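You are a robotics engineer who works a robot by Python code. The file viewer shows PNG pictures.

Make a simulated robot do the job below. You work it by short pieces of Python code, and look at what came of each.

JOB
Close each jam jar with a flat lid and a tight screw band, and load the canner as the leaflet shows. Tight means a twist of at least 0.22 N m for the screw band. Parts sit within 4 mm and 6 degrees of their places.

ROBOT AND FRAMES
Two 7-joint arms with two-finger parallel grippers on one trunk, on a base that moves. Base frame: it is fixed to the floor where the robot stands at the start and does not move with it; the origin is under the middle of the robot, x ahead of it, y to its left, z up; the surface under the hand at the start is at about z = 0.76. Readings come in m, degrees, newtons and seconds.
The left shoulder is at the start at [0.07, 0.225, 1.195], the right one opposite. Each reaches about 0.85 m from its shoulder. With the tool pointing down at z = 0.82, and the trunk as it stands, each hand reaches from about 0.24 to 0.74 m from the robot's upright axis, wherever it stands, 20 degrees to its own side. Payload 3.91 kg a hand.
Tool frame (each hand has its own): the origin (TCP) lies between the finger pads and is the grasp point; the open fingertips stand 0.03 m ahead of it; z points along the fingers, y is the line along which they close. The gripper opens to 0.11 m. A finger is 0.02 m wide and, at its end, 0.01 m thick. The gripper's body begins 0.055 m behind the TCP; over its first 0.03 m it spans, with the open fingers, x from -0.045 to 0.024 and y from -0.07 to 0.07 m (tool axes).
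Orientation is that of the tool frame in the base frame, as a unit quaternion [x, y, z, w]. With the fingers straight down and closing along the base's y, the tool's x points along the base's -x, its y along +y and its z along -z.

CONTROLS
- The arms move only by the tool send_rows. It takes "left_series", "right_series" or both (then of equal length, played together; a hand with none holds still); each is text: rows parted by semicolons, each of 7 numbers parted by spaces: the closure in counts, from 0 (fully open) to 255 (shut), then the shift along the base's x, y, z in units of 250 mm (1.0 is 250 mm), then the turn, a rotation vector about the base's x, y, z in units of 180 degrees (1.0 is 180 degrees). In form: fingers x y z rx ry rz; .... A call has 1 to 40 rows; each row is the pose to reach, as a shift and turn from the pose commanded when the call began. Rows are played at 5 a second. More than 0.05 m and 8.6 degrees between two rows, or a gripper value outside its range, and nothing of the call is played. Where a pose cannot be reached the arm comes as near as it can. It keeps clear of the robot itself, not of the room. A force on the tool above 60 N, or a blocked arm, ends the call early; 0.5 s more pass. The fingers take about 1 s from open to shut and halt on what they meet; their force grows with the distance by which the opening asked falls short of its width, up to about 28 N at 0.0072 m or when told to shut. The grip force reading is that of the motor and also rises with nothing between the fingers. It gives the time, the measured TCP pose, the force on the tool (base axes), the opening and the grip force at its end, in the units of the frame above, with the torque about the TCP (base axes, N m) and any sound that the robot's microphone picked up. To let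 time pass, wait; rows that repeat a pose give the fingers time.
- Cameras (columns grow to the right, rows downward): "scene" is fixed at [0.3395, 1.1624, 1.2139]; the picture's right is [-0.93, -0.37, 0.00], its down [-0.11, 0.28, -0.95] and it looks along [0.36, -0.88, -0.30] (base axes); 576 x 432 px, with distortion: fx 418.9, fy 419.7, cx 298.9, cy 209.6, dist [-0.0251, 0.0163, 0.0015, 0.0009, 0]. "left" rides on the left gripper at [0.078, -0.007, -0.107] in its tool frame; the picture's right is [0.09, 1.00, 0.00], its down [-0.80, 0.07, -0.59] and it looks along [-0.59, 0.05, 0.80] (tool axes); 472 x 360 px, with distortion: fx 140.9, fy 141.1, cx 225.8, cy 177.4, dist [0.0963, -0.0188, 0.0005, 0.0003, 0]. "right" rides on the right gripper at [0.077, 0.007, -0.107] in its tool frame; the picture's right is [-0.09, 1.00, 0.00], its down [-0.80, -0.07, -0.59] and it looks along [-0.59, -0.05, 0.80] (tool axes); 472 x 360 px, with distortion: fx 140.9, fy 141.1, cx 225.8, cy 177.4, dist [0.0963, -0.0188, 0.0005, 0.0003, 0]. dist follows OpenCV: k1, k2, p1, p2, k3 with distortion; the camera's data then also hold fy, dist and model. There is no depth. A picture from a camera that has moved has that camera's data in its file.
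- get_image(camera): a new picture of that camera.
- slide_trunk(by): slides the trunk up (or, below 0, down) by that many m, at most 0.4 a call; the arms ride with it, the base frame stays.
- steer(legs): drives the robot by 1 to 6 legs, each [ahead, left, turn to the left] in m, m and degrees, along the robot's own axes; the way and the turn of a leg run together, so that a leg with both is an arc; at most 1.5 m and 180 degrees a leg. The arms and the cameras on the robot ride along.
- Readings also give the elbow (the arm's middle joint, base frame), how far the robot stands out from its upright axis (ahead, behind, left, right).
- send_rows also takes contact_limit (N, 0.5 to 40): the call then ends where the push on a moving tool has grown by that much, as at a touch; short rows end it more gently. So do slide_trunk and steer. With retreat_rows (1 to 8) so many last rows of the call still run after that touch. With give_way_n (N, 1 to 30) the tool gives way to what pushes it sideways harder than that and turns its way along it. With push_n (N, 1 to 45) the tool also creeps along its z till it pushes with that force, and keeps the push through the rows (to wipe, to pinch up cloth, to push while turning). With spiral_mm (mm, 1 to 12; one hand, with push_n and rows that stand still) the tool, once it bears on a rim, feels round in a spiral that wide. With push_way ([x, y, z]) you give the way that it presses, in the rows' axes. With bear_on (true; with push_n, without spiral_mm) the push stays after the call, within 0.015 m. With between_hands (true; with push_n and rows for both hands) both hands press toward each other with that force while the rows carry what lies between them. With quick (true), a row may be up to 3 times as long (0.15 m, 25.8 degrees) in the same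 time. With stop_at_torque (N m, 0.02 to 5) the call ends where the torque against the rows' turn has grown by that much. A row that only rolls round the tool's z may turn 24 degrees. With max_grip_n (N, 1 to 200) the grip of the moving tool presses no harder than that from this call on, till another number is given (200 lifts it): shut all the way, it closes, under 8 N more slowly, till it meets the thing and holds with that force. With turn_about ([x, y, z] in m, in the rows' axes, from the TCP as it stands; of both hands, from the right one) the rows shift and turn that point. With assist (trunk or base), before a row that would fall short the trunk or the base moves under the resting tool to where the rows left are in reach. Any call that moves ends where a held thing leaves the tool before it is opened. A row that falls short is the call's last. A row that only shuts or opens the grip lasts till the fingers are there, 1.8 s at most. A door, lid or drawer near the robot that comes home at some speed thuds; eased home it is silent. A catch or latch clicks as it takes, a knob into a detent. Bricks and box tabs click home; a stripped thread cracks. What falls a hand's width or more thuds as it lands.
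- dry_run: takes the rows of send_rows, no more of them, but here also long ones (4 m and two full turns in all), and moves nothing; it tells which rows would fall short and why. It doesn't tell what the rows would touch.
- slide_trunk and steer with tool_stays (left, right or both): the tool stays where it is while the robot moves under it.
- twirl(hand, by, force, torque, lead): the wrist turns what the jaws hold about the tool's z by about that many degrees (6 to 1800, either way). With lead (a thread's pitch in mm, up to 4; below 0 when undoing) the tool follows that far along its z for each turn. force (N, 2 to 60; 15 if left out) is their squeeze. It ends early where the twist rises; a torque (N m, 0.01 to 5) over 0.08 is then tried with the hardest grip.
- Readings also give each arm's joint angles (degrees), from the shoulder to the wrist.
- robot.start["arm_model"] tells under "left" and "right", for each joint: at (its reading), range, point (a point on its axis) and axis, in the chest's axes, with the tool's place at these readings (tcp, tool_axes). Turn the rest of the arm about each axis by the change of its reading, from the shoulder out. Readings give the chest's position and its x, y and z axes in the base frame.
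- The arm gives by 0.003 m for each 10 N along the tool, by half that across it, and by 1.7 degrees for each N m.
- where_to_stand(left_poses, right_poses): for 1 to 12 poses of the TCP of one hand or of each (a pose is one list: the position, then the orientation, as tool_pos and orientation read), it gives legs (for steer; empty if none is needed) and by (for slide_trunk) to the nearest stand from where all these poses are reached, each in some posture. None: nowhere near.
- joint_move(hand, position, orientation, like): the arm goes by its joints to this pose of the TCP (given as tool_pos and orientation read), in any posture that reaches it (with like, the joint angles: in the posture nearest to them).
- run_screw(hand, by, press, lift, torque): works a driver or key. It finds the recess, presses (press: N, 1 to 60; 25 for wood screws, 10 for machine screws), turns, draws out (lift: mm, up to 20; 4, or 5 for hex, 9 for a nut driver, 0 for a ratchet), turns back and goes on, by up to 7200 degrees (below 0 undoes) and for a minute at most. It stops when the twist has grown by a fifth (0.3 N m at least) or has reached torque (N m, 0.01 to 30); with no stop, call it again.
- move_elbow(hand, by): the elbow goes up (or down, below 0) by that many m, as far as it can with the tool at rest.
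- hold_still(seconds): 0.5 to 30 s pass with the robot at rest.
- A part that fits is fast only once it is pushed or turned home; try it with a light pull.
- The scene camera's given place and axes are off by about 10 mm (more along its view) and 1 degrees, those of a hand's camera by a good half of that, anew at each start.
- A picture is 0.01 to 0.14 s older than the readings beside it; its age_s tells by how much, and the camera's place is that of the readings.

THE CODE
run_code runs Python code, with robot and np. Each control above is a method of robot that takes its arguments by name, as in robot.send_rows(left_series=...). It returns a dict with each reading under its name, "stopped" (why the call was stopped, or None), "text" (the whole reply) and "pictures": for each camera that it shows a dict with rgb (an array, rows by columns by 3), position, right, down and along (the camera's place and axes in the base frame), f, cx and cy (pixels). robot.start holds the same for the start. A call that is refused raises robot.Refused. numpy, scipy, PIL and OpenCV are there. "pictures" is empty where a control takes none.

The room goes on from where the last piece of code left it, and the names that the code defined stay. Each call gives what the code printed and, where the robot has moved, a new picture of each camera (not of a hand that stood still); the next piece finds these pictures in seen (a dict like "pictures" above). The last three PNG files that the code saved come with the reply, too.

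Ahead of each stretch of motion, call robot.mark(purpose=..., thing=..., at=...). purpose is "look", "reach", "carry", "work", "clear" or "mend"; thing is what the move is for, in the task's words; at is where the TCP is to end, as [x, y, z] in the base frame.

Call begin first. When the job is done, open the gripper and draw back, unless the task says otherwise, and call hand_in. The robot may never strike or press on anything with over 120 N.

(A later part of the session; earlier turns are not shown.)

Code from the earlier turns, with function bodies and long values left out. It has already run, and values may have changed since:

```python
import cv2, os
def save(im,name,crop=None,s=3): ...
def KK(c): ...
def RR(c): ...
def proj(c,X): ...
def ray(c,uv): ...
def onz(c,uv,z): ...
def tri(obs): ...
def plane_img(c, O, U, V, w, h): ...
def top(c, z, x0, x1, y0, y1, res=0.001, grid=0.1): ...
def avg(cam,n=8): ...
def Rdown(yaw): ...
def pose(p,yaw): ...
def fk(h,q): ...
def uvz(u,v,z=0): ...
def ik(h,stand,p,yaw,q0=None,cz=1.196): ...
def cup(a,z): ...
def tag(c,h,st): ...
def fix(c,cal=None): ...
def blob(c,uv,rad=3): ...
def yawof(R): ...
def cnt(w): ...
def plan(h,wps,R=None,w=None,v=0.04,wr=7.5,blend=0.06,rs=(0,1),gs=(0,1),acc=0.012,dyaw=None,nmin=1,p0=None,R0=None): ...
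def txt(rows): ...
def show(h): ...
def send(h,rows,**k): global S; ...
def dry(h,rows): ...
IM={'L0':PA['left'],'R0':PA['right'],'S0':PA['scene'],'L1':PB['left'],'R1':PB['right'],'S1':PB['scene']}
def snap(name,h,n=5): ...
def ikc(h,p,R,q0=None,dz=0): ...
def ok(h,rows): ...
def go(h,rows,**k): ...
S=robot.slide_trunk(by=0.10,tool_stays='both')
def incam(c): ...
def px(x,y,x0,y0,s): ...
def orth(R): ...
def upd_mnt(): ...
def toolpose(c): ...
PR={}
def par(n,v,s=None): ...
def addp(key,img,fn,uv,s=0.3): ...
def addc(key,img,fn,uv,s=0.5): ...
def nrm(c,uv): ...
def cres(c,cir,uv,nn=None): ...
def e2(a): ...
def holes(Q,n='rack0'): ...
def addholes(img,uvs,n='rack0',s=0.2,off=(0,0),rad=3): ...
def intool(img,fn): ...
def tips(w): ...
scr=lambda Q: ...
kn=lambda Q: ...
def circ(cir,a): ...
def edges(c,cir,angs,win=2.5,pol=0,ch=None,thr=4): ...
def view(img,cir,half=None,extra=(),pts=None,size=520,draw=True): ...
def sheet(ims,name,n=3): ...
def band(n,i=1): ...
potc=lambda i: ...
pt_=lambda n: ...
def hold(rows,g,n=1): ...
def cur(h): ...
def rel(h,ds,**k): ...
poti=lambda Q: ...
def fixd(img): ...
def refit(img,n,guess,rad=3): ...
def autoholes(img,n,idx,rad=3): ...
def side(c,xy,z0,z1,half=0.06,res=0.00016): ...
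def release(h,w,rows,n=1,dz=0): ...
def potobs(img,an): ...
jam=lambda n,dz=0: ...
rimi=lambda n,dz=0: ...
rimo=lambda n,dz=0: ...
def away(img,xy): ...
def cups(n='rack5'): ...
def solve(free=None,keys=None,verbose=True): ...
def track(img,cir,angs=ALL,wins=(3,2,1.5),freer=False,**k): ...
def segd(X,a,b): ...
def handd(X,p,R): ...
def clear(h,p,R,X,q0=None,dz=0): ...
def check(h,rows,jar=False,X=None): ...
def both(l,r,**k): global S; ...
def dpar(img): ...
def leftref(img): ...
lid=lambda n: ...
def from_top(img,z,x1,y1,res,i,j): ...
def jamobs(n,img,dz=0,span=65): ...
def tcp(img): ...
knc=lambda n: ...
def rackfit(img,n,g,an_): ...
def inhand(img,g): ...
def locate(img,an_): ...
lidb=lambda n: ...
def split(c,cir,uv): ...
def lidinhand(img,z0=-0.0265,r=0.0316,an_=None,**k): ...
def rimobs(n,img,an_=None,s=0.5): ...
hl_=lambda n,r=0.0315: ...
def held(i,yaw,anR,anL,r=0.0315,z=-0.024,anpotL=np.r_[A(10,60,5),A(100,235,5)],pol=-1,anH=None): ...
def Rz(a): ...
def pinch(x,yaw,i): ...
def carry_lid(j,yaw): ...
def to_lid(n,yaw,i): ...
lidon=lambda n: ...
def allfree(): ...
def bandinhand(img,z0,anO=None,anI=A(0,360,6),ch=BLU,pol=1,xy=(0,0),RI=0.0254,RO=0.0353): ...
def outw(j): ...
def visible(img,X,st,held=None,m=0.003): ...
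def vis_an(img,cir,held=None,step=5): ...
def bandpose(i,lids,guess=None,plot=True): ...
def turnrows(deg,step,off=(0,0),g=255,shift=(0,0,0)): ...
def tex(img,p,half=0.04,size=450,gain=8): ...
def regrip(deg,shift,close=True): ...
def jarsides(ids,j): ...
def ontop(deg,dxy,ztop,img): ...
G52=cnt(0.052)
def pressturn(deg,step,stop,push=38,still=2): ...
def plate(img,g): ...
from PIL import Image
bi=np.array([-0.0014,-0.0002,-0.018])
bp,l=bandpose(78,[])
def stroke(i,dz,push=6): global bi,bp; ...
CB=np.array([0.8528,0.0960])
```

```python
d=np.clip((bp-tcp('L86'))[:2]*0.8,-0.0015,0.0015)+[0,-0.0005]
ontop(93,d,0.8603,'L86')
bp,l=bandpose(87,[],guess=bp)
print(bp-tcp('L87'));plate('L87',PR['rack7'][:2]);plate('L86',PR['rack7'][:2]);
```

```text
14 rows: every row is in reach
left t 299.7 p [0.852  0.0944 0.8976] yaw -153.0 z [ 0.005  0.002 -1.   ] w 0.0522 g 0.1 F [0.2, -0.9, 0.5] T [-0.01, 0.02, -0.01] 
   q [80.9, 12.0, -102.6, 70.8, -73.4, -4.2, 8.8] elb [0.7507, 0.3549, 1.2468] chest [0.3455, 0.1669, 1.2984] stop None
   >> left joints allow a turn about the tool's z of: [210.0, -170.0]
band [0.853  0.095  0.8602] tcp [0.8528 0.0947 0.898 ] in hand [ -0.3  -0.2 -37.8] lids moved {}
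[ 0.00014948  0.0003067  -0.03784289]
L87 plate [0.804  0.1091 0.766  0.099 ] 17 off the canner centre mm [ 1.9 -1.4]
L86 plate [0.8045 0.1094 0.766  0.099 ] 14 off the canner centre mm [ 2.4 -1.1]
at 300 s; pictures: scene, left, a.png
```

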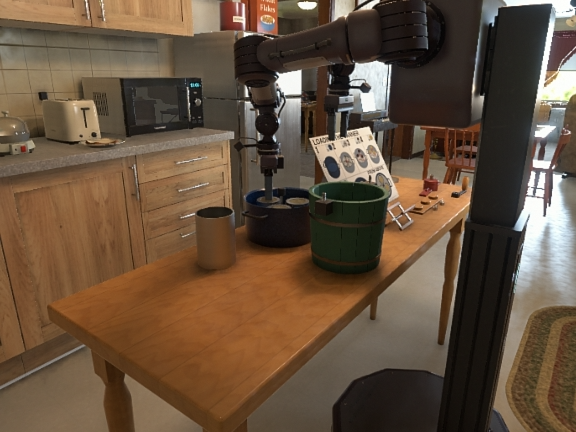

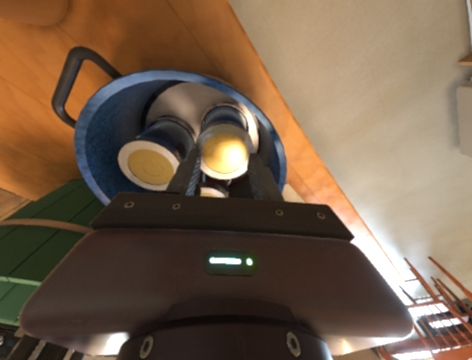

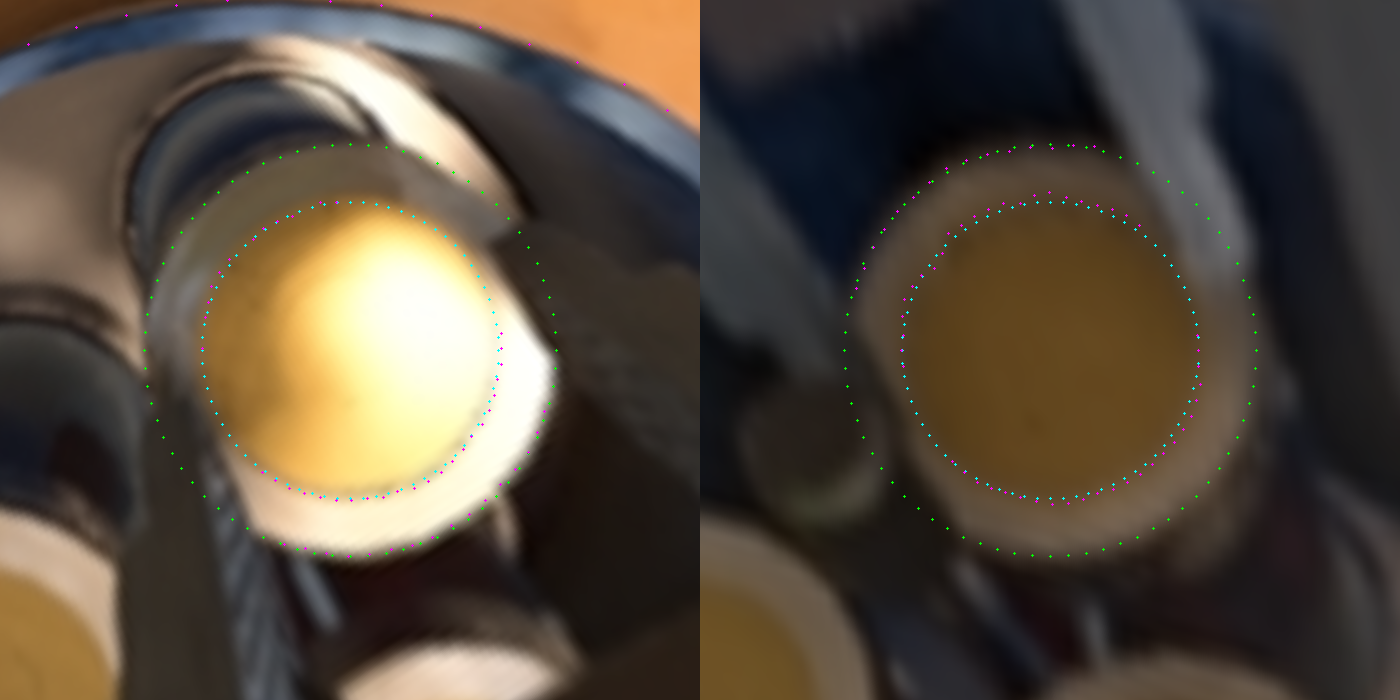

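```python
rows=rel('left',[[0.0002,0.0003,-0.003],[0.0002,0.0003,-0.0105]],R=Rdown(-153),v=0.002,acc=0.002)
go('left',rows,contact_limit=8)
sh=np.array([-0.001,0.0013,0])/.25
r1=np.array([[G52,*(sh*k/4),0,0,0] for k in range(1,5)]);r2=turnrows(-12,1.5,g=G52);r2[:,1:4]+=sh
send('left',np.vstack([r1,r2]),push_n=39,stop_at_torque=0.6)
bi=np.array([0,0,-0.030])
bp,l=bandpose(88,[]);plate('L88',PR['rack7'][:2]);
```

```text
6 rows: every row is in reach
left t 301.1 p [0.8532 0.0955 0.8902] yaw -153.2 z [-0.002 -0.    -1.   ] w 0.0522 g 0.1 F [0.0, -0.1, 5.7] T [-0.02, -0.06, 0.0] 
   q [80.1, 11.8, -103.0, 69.5, -72.4, -4.0, 7.6] elb [0.7519, 0.3517, 1.2428] chest [0.3439, 0.1678, 1.2986] stop None
   >> left joints allow a turn about the tool's z of: [200.0, -170.0]
left t 304.6 p [0.8539 0.0934 0.8897] yaw -164.6 z [ 0.001 -0.003 -1.   ] w 0.0522 g 0.3 F [-0.6, 0.7, 39.0] T [0.38, 0.16, 0.3] 
   q [81.0, 11.0, -105.0, 68.5, -71.0, -2.3, -3.6] elb [0.7505, 0.346, 1.2483] chest [0.3405, 0.1665, 1.2984] stop None
   >> left joints allow a turn about the tool's z of: [190.0, -190.0]
band [0.8542 0.094  0.8604] tcp [0.8544 0.0942 0.8895] in hand [  0.2   0.1 -29.1] lids moved {}
L88 plate [0.8043 0.109  0.766  0.099 ] 19 off the canner centre mm [ 2.2 -1.4]
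at 305 s; pictures: scene, left, a.png
```

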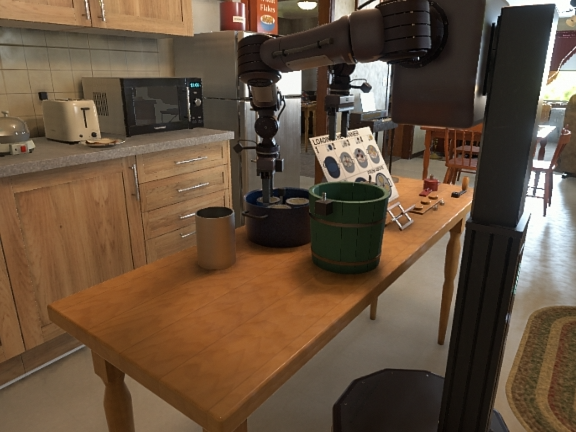

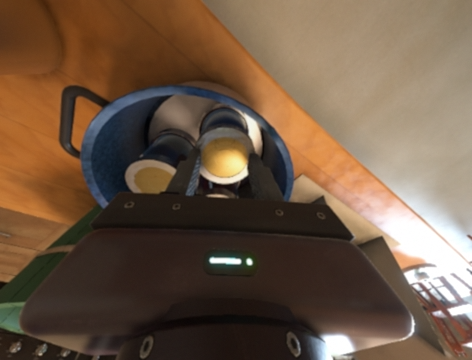

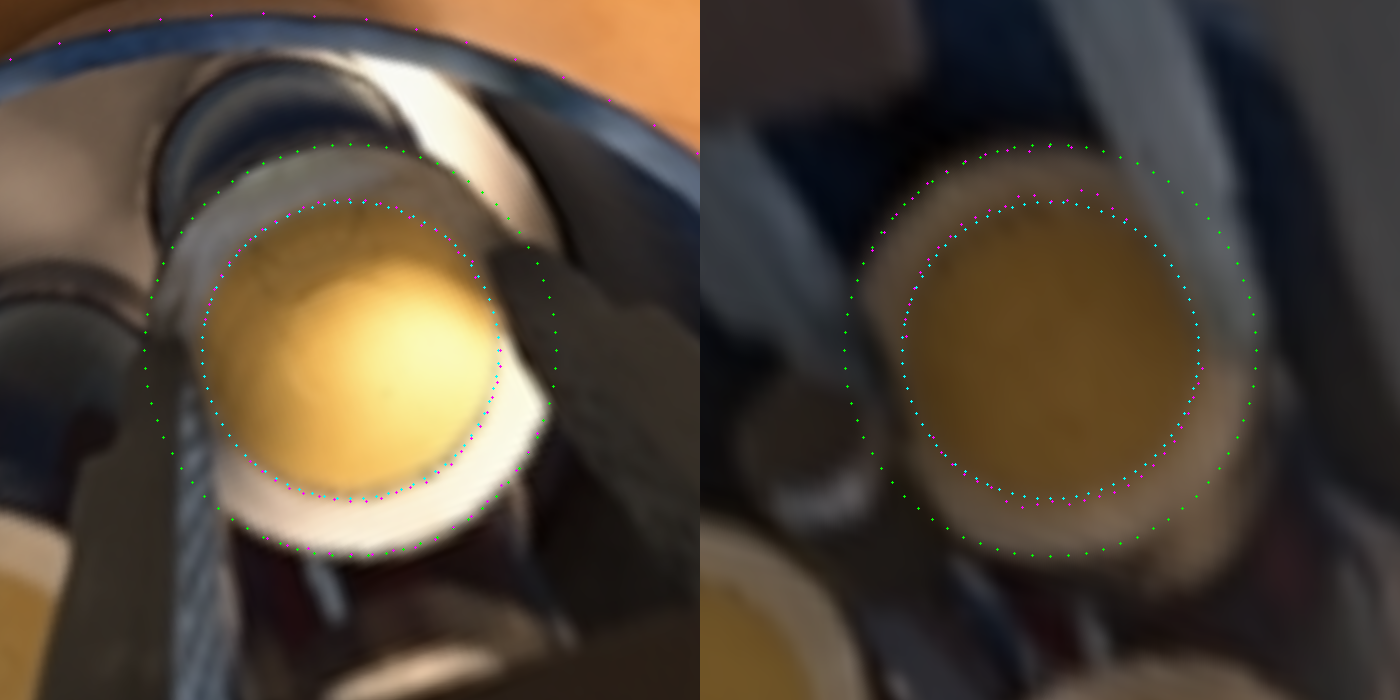

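```python
send('left',turnrows(-6,1.5,g=G52,shift=(-0.0008,0.0008,0)),push_n=40,stop_at_torque=0.6)
rows=np.vstack([np.array([[G52,0,0,0,0,0,0]]*3),turnrows(-3,1.0,g=G52)])
send('left',rows,push_n=16)
bp,l=bandpose(89,[]);plate('L89',PR['rack7'][:2]);
```

```text
left t 305.6 p [0.8534 0.0944 0.8902] yaw -170.1 z [ 0.004 -0.002 -1.   ] w 0.0522 g 0.1 F [-0.1, -0.7, 39.1] T [0.32, 0.14, 0.31] 
   q [81.6, 11.0, -106.0, 69.0, -70.4, -1.7, -8.5] elb [0.7509, 0.3479, 1.2498] chest [0.3404, 0.1661, 1.2984] stop None
   >> left joints allow a turn about the tool's z of: [190.0, -190.0]
left t 307.1 p [0.853  0.0952 0.8898] yaw -173.6 z [-0.    -0.003 -1.   ] w 0.052 g 0.1 F [2.0, -2.7, 17.8] T [0.06, -0.01, 0.16] 
   q [82.1, 11.4, -106.4, 70.1, -70.3, -1.4, -11.3] elb [0.7519, 0.3472, 1.2538] chest [0.3433, 0.1677, 1.2986] stop None
   >> left joints allow a turn about the tool's z of: [180.0, -190.0]
band [0.8532 0.0953 0.8604] tcp [0.8534 0.0956 0.8899] in hand [  0.3   0.2 -29.5] lids moved {}
L89 plate [0.8048 0.109  0.766  0.099 ] 18 off the canner centre mm [ 2.6 -1.5]
at 307 s; pictures: scene, left, a.png
```

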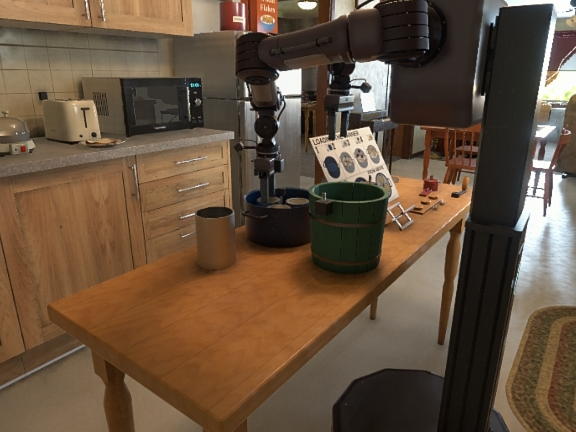

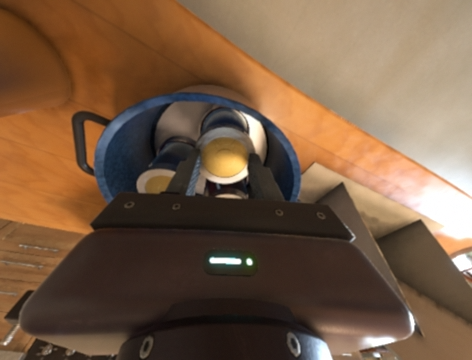

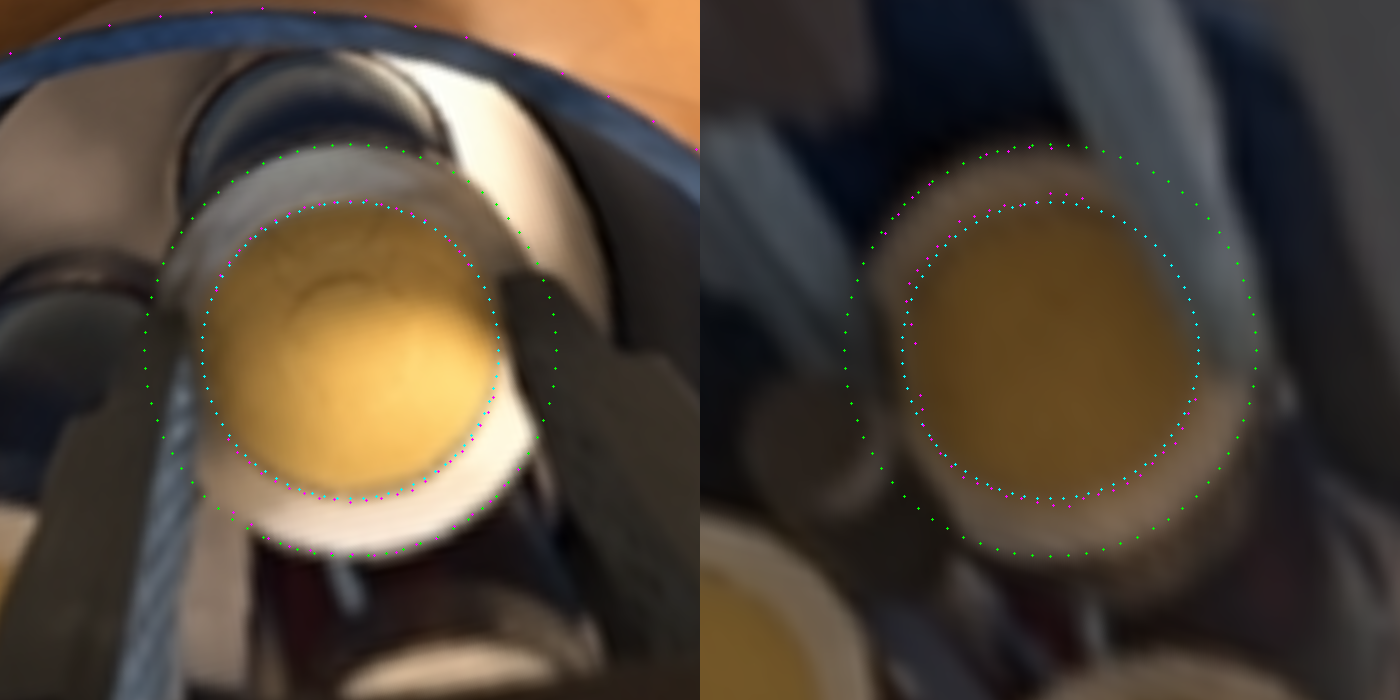

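```python
def bandxy(img,g,z=0.8602):
    a=vis_an(img,[*g,z,0.0254],None,6)
    ci,uv=track(img,[*g,z,0.0254],a,wins=(2,1.2),pol=1,ch=[-0.5,0,1],thr=2);return ci,len(uv)
for img in ['R54','R73','R87','R88','R89']:
    o=[]
    for g in ([0.7896,0.1609],[0.7658,0.0742]):
        if img=='R54' and g[1]<0.1: continue
        ci,n=bandxy(img,g);o.append(((ci[:2]*1e3).round(1).tolist(),n))
    print(img,o,(PR['d'+img]*1e3).round(1));plate(img,PR['rack7'][:2])
sheet([view(fixd(i),[*PR['pot'][:3],PR['pot'][4]],0.125,size=900,extra=[[0.804,0.1092,0.904,0.011],[0.804,0.1092,0.766,0.099]]) for i in('R73','R89')],'a.png')
```

```text
R54 [([789.5, 161.1], 60)] [ 0.3  0.7 -0. ]
R54 plate [0.8046 0.1101 0.766  0.099 ] 7 off the canner centre mm [ 2.5 -0.3]
R73 [([789.6, 160.5], 51), ([765.7, 74.2], 60)] [-0.2  0.5  0.2]
R73 plate [0.8041 0.1093 0.766  0.099 ] 7 off the canner centre mm [ 1.9 -1.1]
R87 [([789.6, 160.3], 60), ([765.7, 74.3], 60)] [1.3 0.7 0. ]
R87 plate [0.8044 0.1093 0.766  0.099 ] 8 off the canner centre mm [ 2.3 -1.1]
R88 [([790.4, 160.2], 60), ([766.3, 74.3], 60)] [0.3 1.9 1.2]
R88 plate [0.8054 0.1098 0.766  0.099 ] 8 off the canner centre mm [ 3.2 -0.7]
R89 [([790.5, 160.5], 60), ([766.5, 74.6], 60)] [1.9 0.4 0.7]
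R89 plate [0.8051 0.1099 0.766  0.099 ] 7 off the canner centre mm [ 3.  -0.6]
at 307 s; pictures: a.png
```

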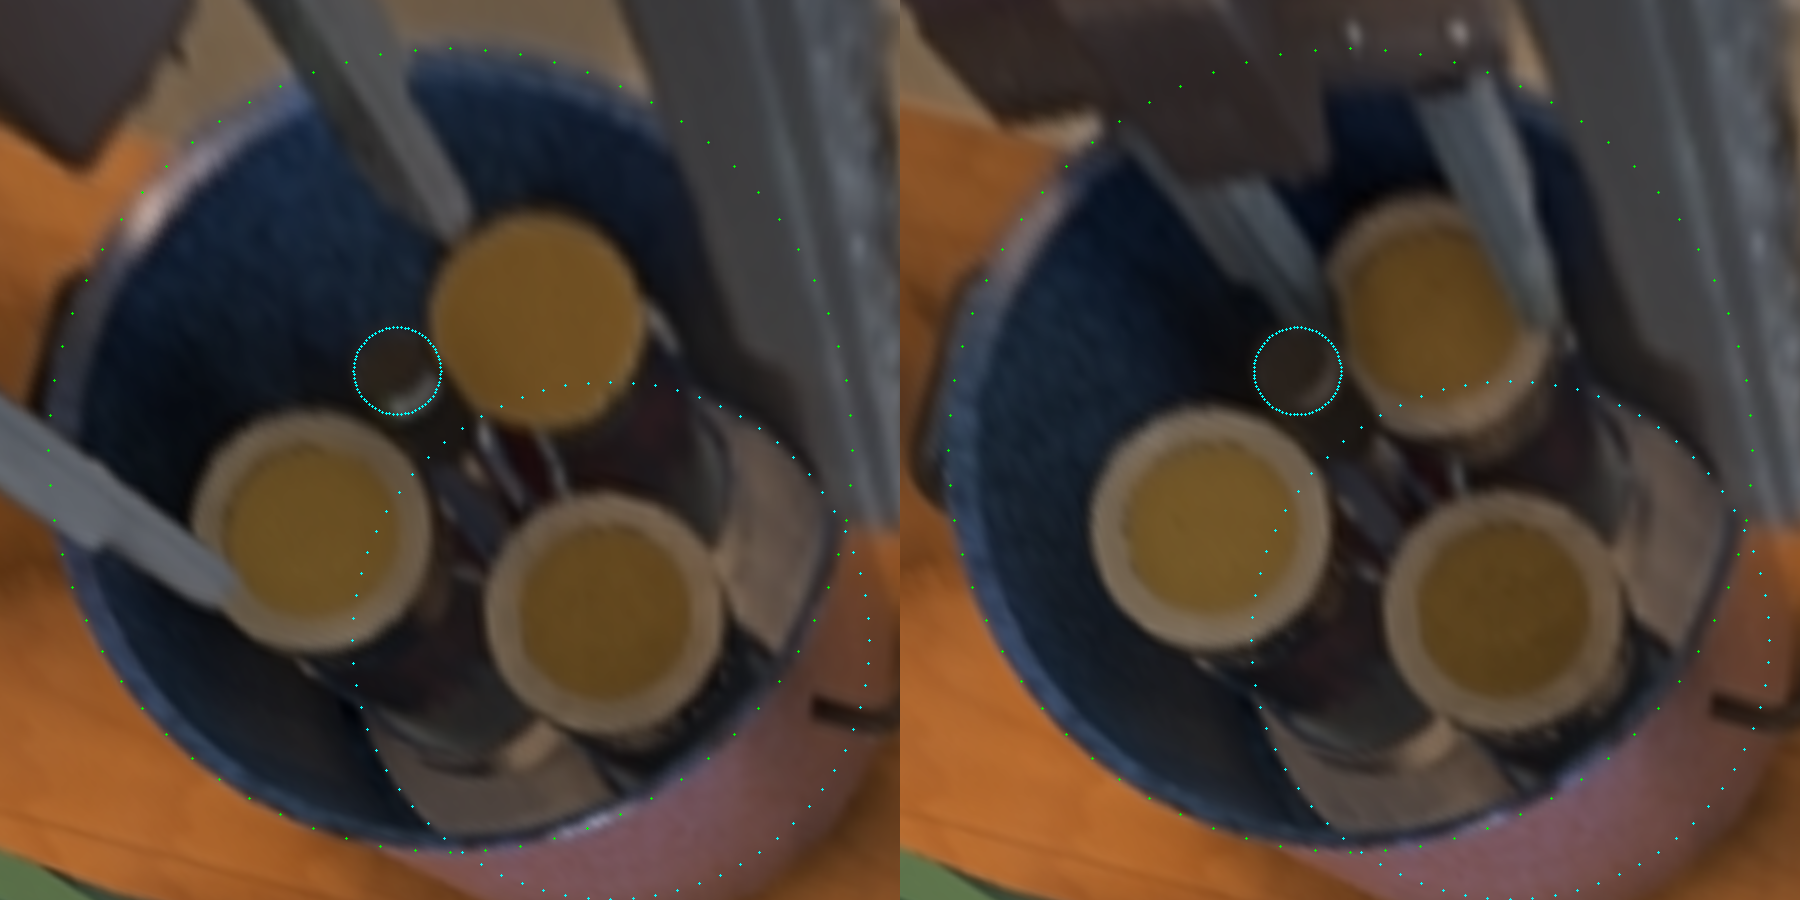

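```python
p,R=cur('left');p0=p-[0,0,0.0066]
tgt=[0.775,0.105,0.995]
rows=plan('left',[p+[0,0,0.085],tgt],R=Rdown(-150),w=0.10,v=0.025,acc=0.006,blend=0.03,rs=(0.4,1),gs=(0.45,1),p0=p0,R0=R)
assert check('left',rows)>0.025
print((rows[:,:4]*[1,250,250,250]).round(1))
robot.mark(purpose='clear',thing='screw band',at=tgt)
go('left',rows)
bp,l=bandpose(90,[],guess=[0.853,0.0955,0.860])
plate('L90',PR['rack7'][:2]);plate('R90',PR['rack7'][:2]);
save(IM['L90'],'b.png',crop=(110,0,370,200),s=6)
```

```text
clearance {'hand': (0.071, 9), 'flange': (0.139, 0), 'j6': (0.143, 0), 'fore': (0.179, 0)}
[[134.5   0.    0.    5.8]
 [134.5   0.    0.   17.4]
 [134.5   0.    0.   34.8]
 [134.5   0.    0.   58.1]
 [124.3  -4.4   0.6  81.6]
 [ 94.6 -22.3   2.8  96.9]
 [ 66.  -44.5   5.6 103.1]
 [ 44.6 -61.3   7.7 107.5]
 [ 30.3 -72.4   9.1 110.4]
 [ 23.2 -78.    9.8 111.8]]
10 rows: every row is in reach
left t 309.4 p [0.7738 0.1072 0.9944] yaw -150.7 z [ 0.     0.001 -1.   ] w 0.1005 g 0.0 F [-0.1, -0.6, -0.6] T [0.02, 0.02, 0.01] 
   q [101.4, 17.4, -110.8, 101.1, -71.0, 7.1, 34.8] elb [0.7526, 0.3808, 1.3498] chest [0.345, 0.1675, 1.2991] stop None
   >> left joints allow a turn about the tool's z of: [220.0, -140.0]
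band [0.8529 0.096  0.8601] tcp [0.7742 0.1077 0.9945] in hand [ -62.9   48.8 -134.4] lids moved {}
L90 plate [0.8037 0.1093 0.766  0.099 ] 39 off the canner centre mm [ 1.5 -1.2]
R90 plate [0.8047 0.1095 0.766  0.099 ] 8 off the canner centre mm [ 2.6 -1. ]
at 309 s; pictures: scene, left, a.png, b.png
```

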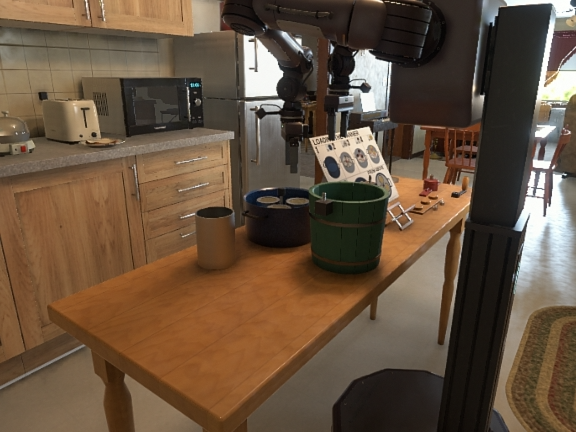

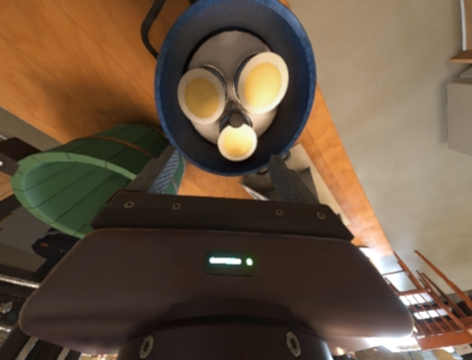

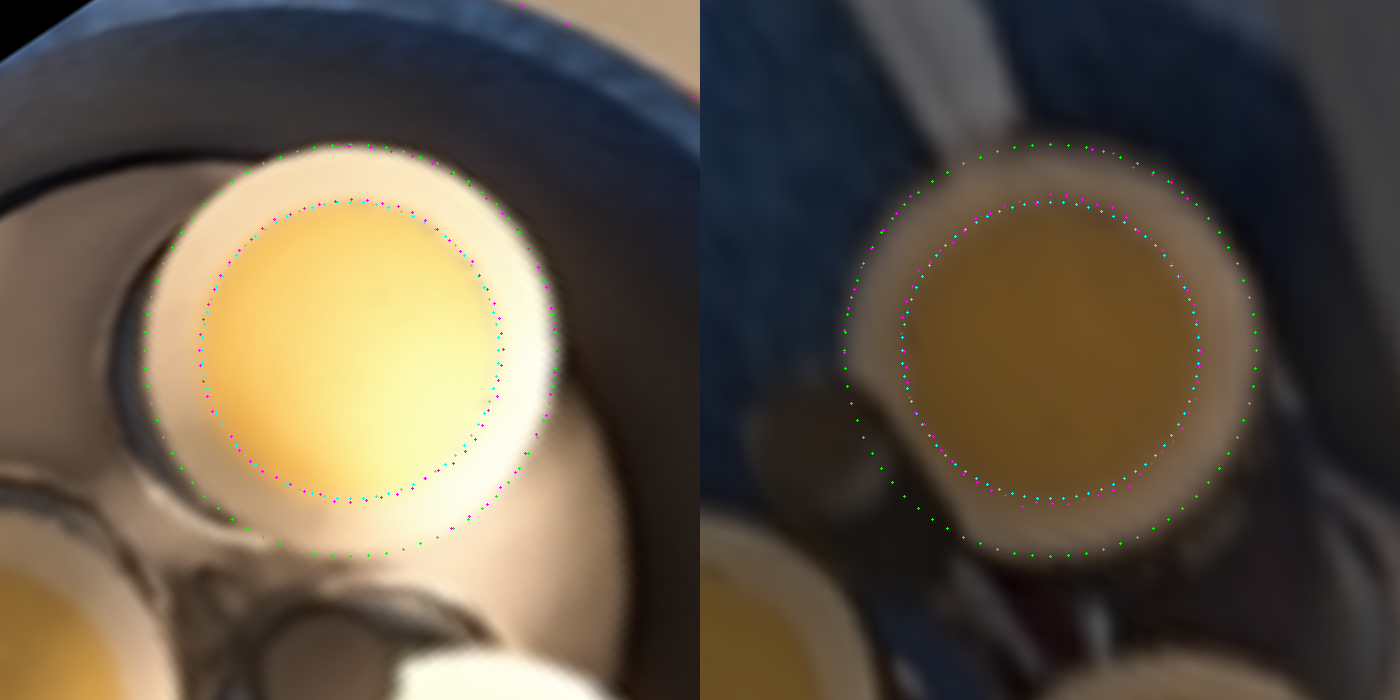

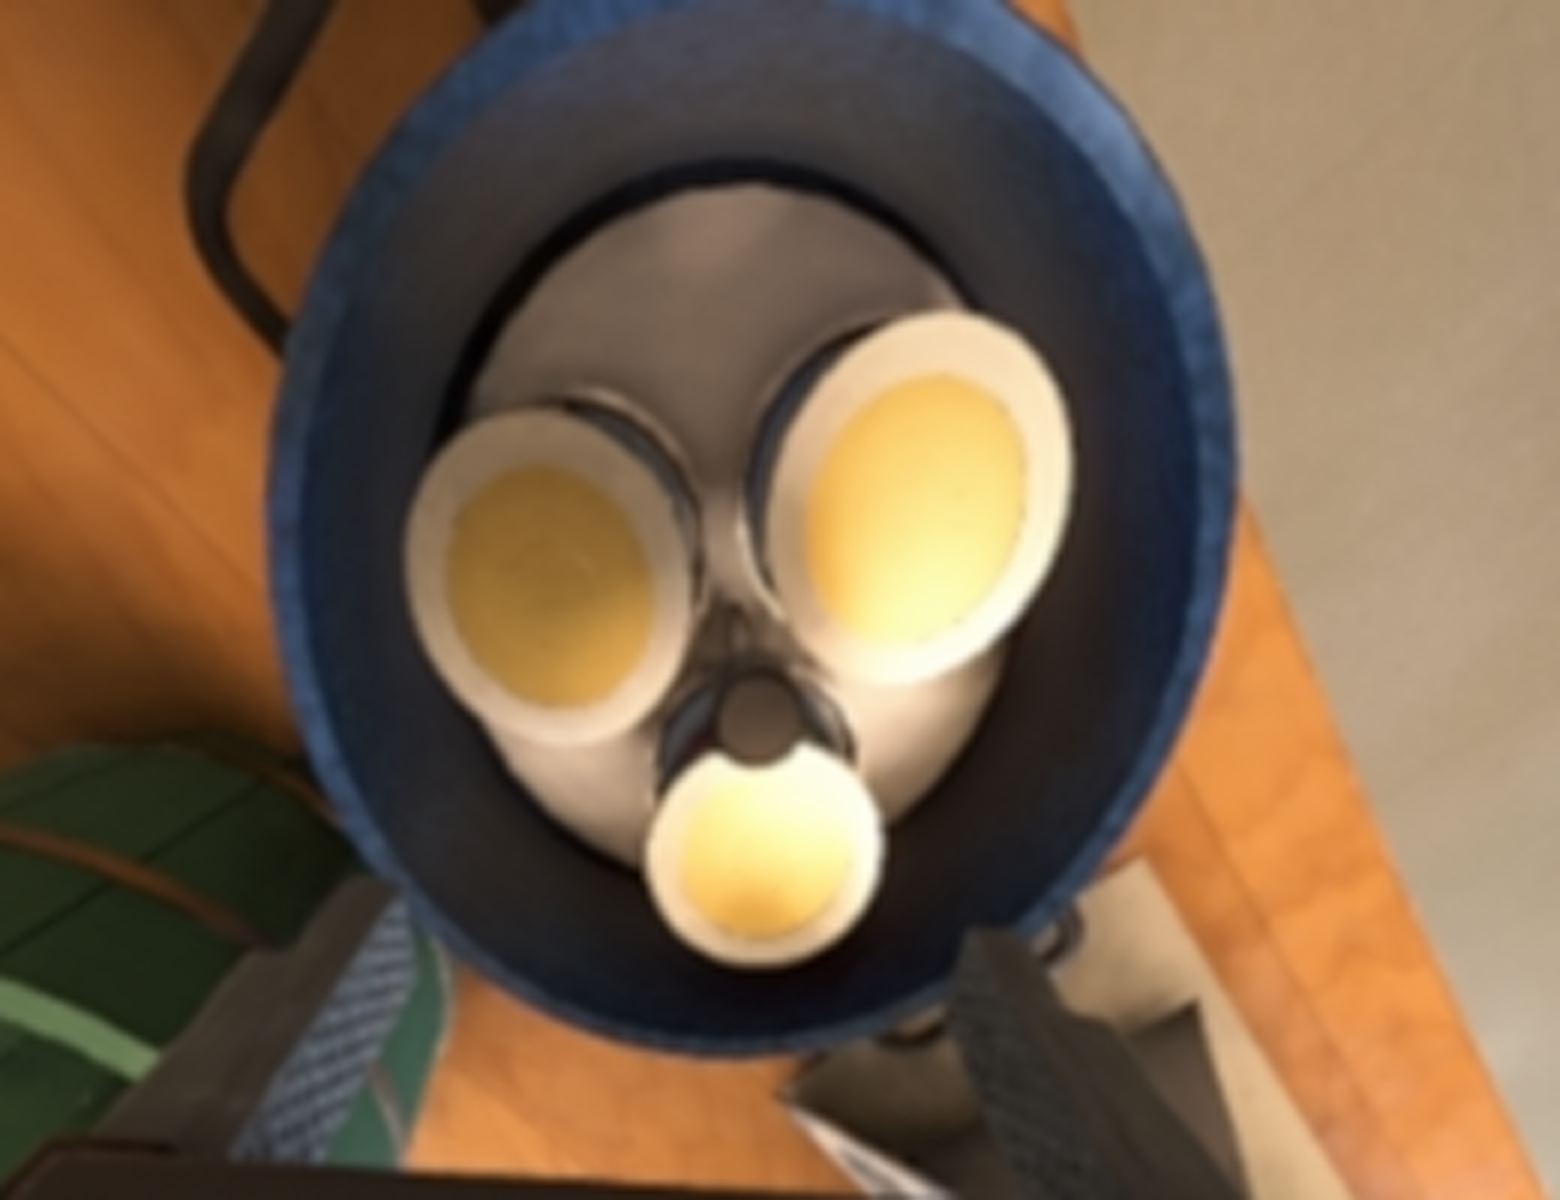

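```python
res={}
for k,g in dict(B=[0.853,0.096],L=[0.7898,0.1604],R=[0.7658,0.0742]).items():
    b,_=bandpose(90,[],guess=[*g,0.860],plot=False);res[k]=b.copy()
C=PR['pot'][:2];pc,_=plate('L90',PR['rack7'][:2]);pc=pc[:2]
rad=np.mean([np.linalg.norm(b[:2]-np.mean([x[:2] for x in res.values()],0)) for b in res.values()]);print('radius',rad)
for (k,b),a in zip(res.items(),(0,120,240)):
    v=b[:2]-pc;ideal=C+0.0515*np.array([np.cos(np.radians(a-14.1)),np.sin(np.radians(a-14.1))])
    print(k,b.round(4),'r %.1f'%(np.linalg.norm(v)*1e3),'ang %.1f'%((np.degrees(np.arctan2(v[1],v[0]))-a+180)%360-180),'off ideal mm',((b[:2]-ideal)*1e3).round(1),'off rack-centred',((b[:2]-ideal+C-pc)*1e3).round(1))
cu=[[*(pc+0.0515*np.array([np.cos(np.radians(a-15.2)),np.sin(np.radians(a-15.2))])),0.782,0.044] for a in(0,120,240)]
sheet([view(fixd(i),[*pc,0.766,0.099],0.15,size=940,extra=cu+[[*b,0.0353] for b in res.values()]) for i in('L90','L73')],'a.png')
c=avg('scene',8);s0=IM['S0']
f=lambda c:cv2.resize(c['rgb'][120:400,40:490],None,fx=3,fy=3,interpolation=cv2.INTER_CUBIC)
Image.fromarray(np.vstack([f(s0),f(c)])).save('b.png')
save(IM['R90'],'c.png',s=3)
```

```text
band [0.8529 0.096  0.8601] tcp [0.7742 0.1077 0.9945] in hand [ -62.9   48.8 -134.4] lids moved {}
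band [0.7903 0.1605 0.8605] tcp [0.7742 0.1077 0.9945] in hand [ -39.9  -38.1 -134. ] lids moved {}
band [0.7655 0.0742 0.8607] tcp [0.7742 0.1078 0.9946] in hand [  24.    25.  -133.9] lids moved {}
L90 plate [0.8037 0.1093 0.766  0.099 ] 39 off the canner centre mm [ 1.5 -1.2]
radius 0.0519017190487193
B [0.8529 0.096  0.8601] r 51.0 ang -15.1 off ideal mm [ 0.8 -1.9] off rack-centred [-0.7 -0.8]
L [0.7903 0.1605 0.8605] r 52.9 ang -15.4 off ideal mm [2.3 0.5] off rack-centred [0.8 1.7]
R [0.7655 0.0742 0.8607] r 51.8 ang -17.4 off ideal mm [-0.8  0.8] off rack-centred [-2.3  1.9]
at 309 s; pictures: a.png, b.png, c.png
```

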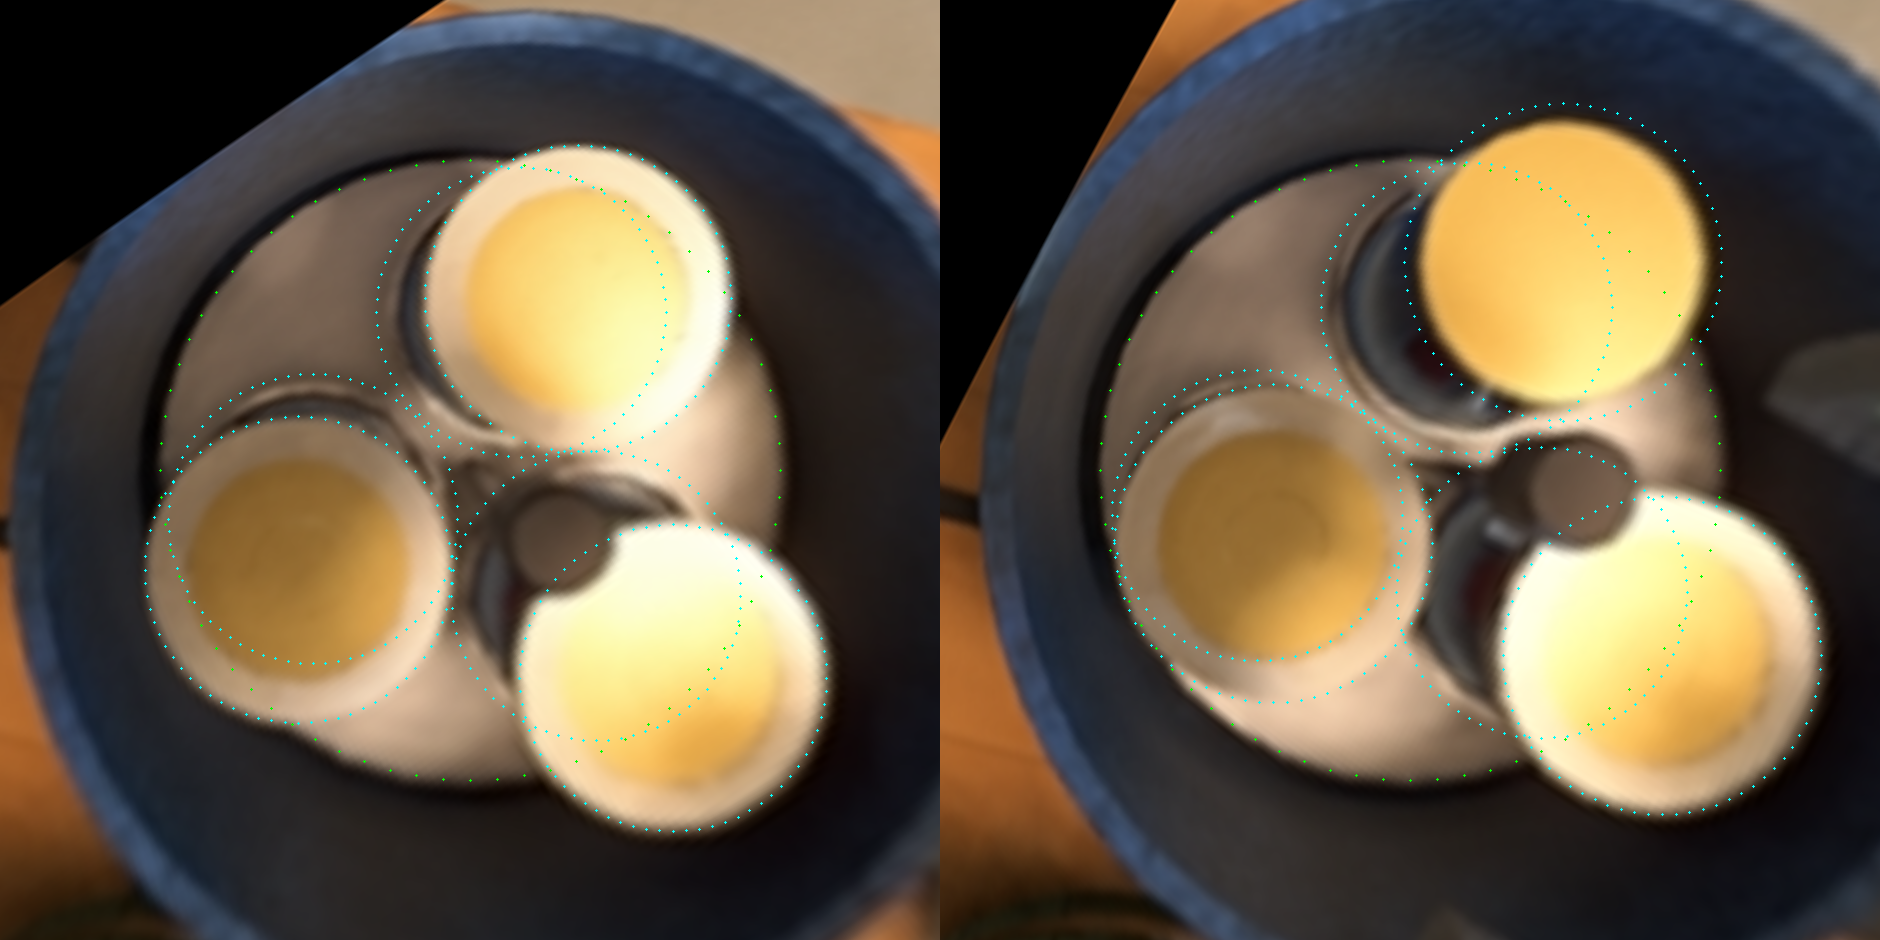

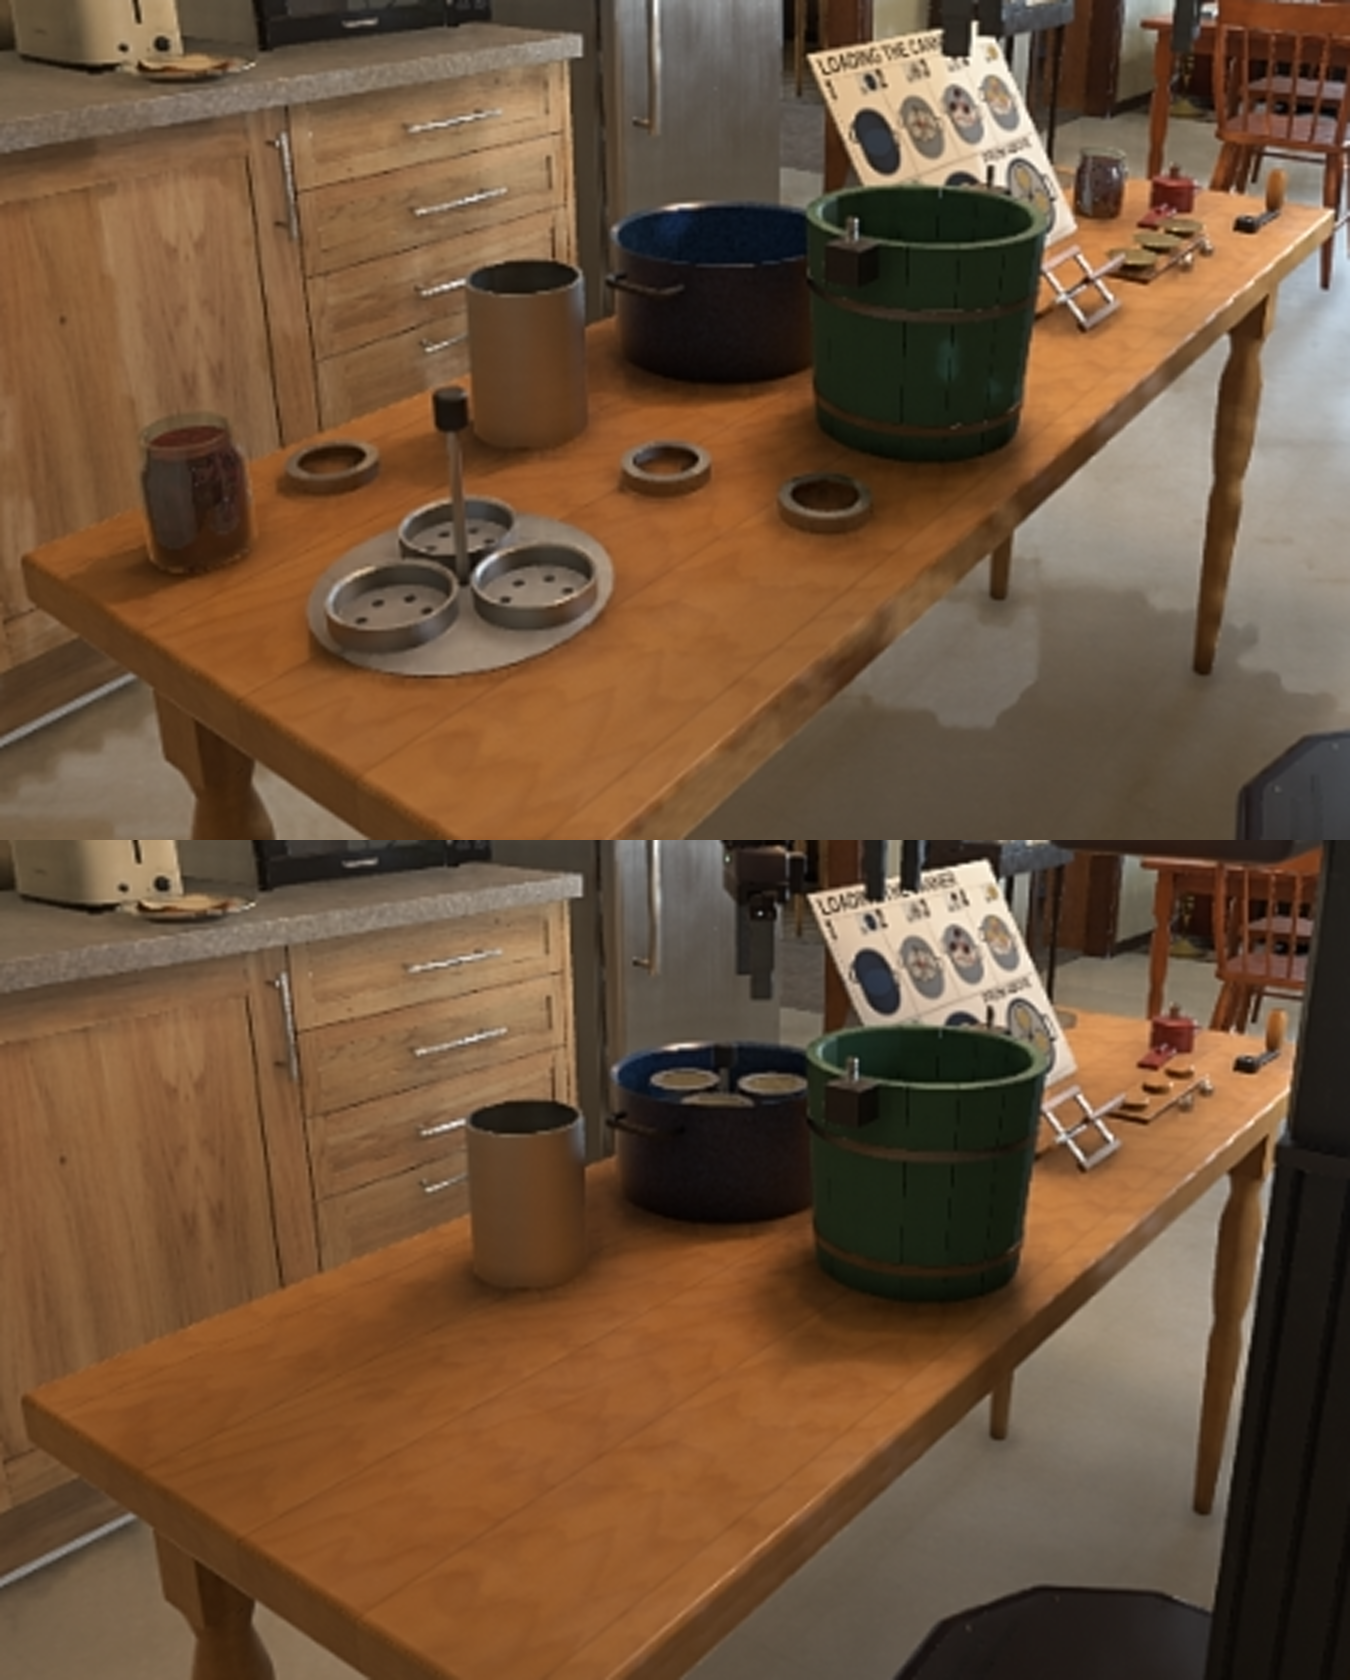

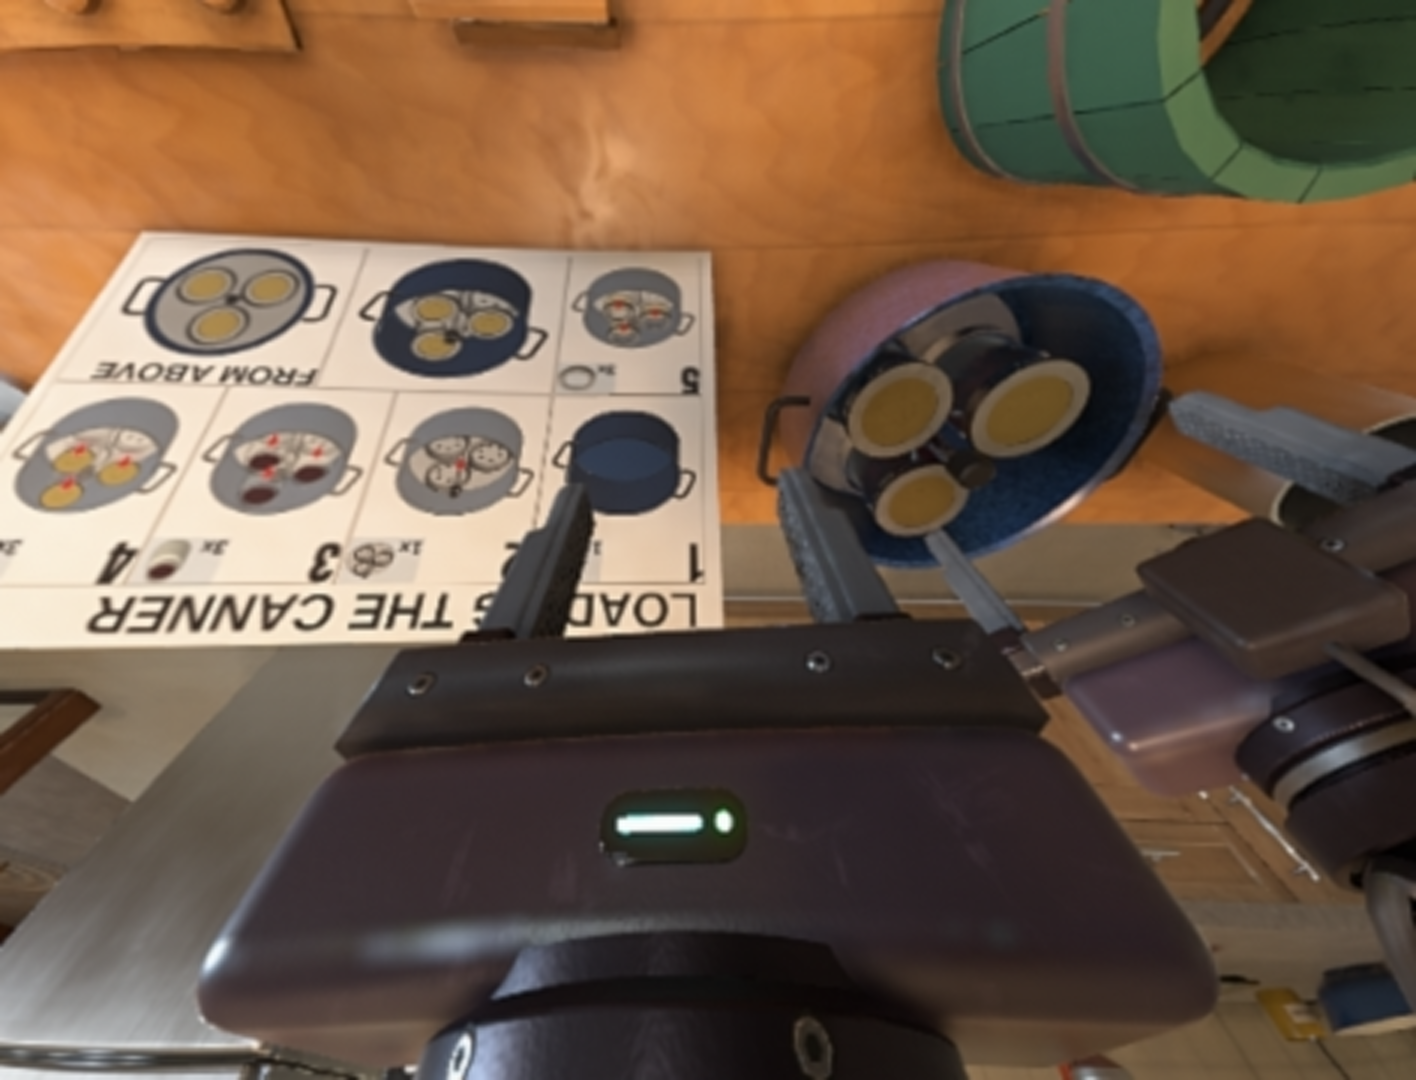

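```python
tgt=[0.79,0.27,1.07]
rows=plan('left',[[0.778,0.14,1.045],tgt],R=Rdown(-120),w=0.10,v=0.03,acc=0.008,blend=0.05)
assert check('left',rows)>0.04
robot.mark(purpose='clear',thing='canner',at=tgt)
go('left',rows);show('right')
snap('R91','right',6);save(IM['R91'],'a.png',crop=(230,60,420,220),s=6)
```

```text
clearance {'hand': (0.068, 0), 'flange': (0.163, 0), 'j6': (0.2, 0), 'fore': (0.256, 0)}
10 rows: every row is in reach
left t 312.4 p [0.7887 0.2704 1.0668] yaw -120.1 z [-0.003 -0.002 -1.   ] w 0.1005 g 0.0 F [0.4, -0.1, -0.3] T [0.01, 0.04, 0.01] 
   q [122.3, 46.6, -121.5, 120.1, -72.9, 15.1, 52.3] elb [0.6913, 0.5327, 1.4047] chest [0.3446, 0.1688, 1.2984] stop None
   >> left joints allow a turn about the tool's z of: [230.0, -120.0]
right t 312.4 p [ 0.6903 -0.0711  1.0602] yaw -9.9 z [ 0.004 -0.005 -1.   ] w 0.0716 g 0.1 F [0.6, -0.5, 0.9] T [0.01, -0.02, -0.01] 
   q [117.7, 42.5, -115.8, 123.7, -73.6, 12.6, 165.8] elb [0.5213, -0.3009, 1.4] chest [0.3446, 0.1688, 1.2984] stop None
   >> left joints allow a turn about the tool's z of: [230.0, -120.0]
at 312 s; pictures: scene, left, a.png
```

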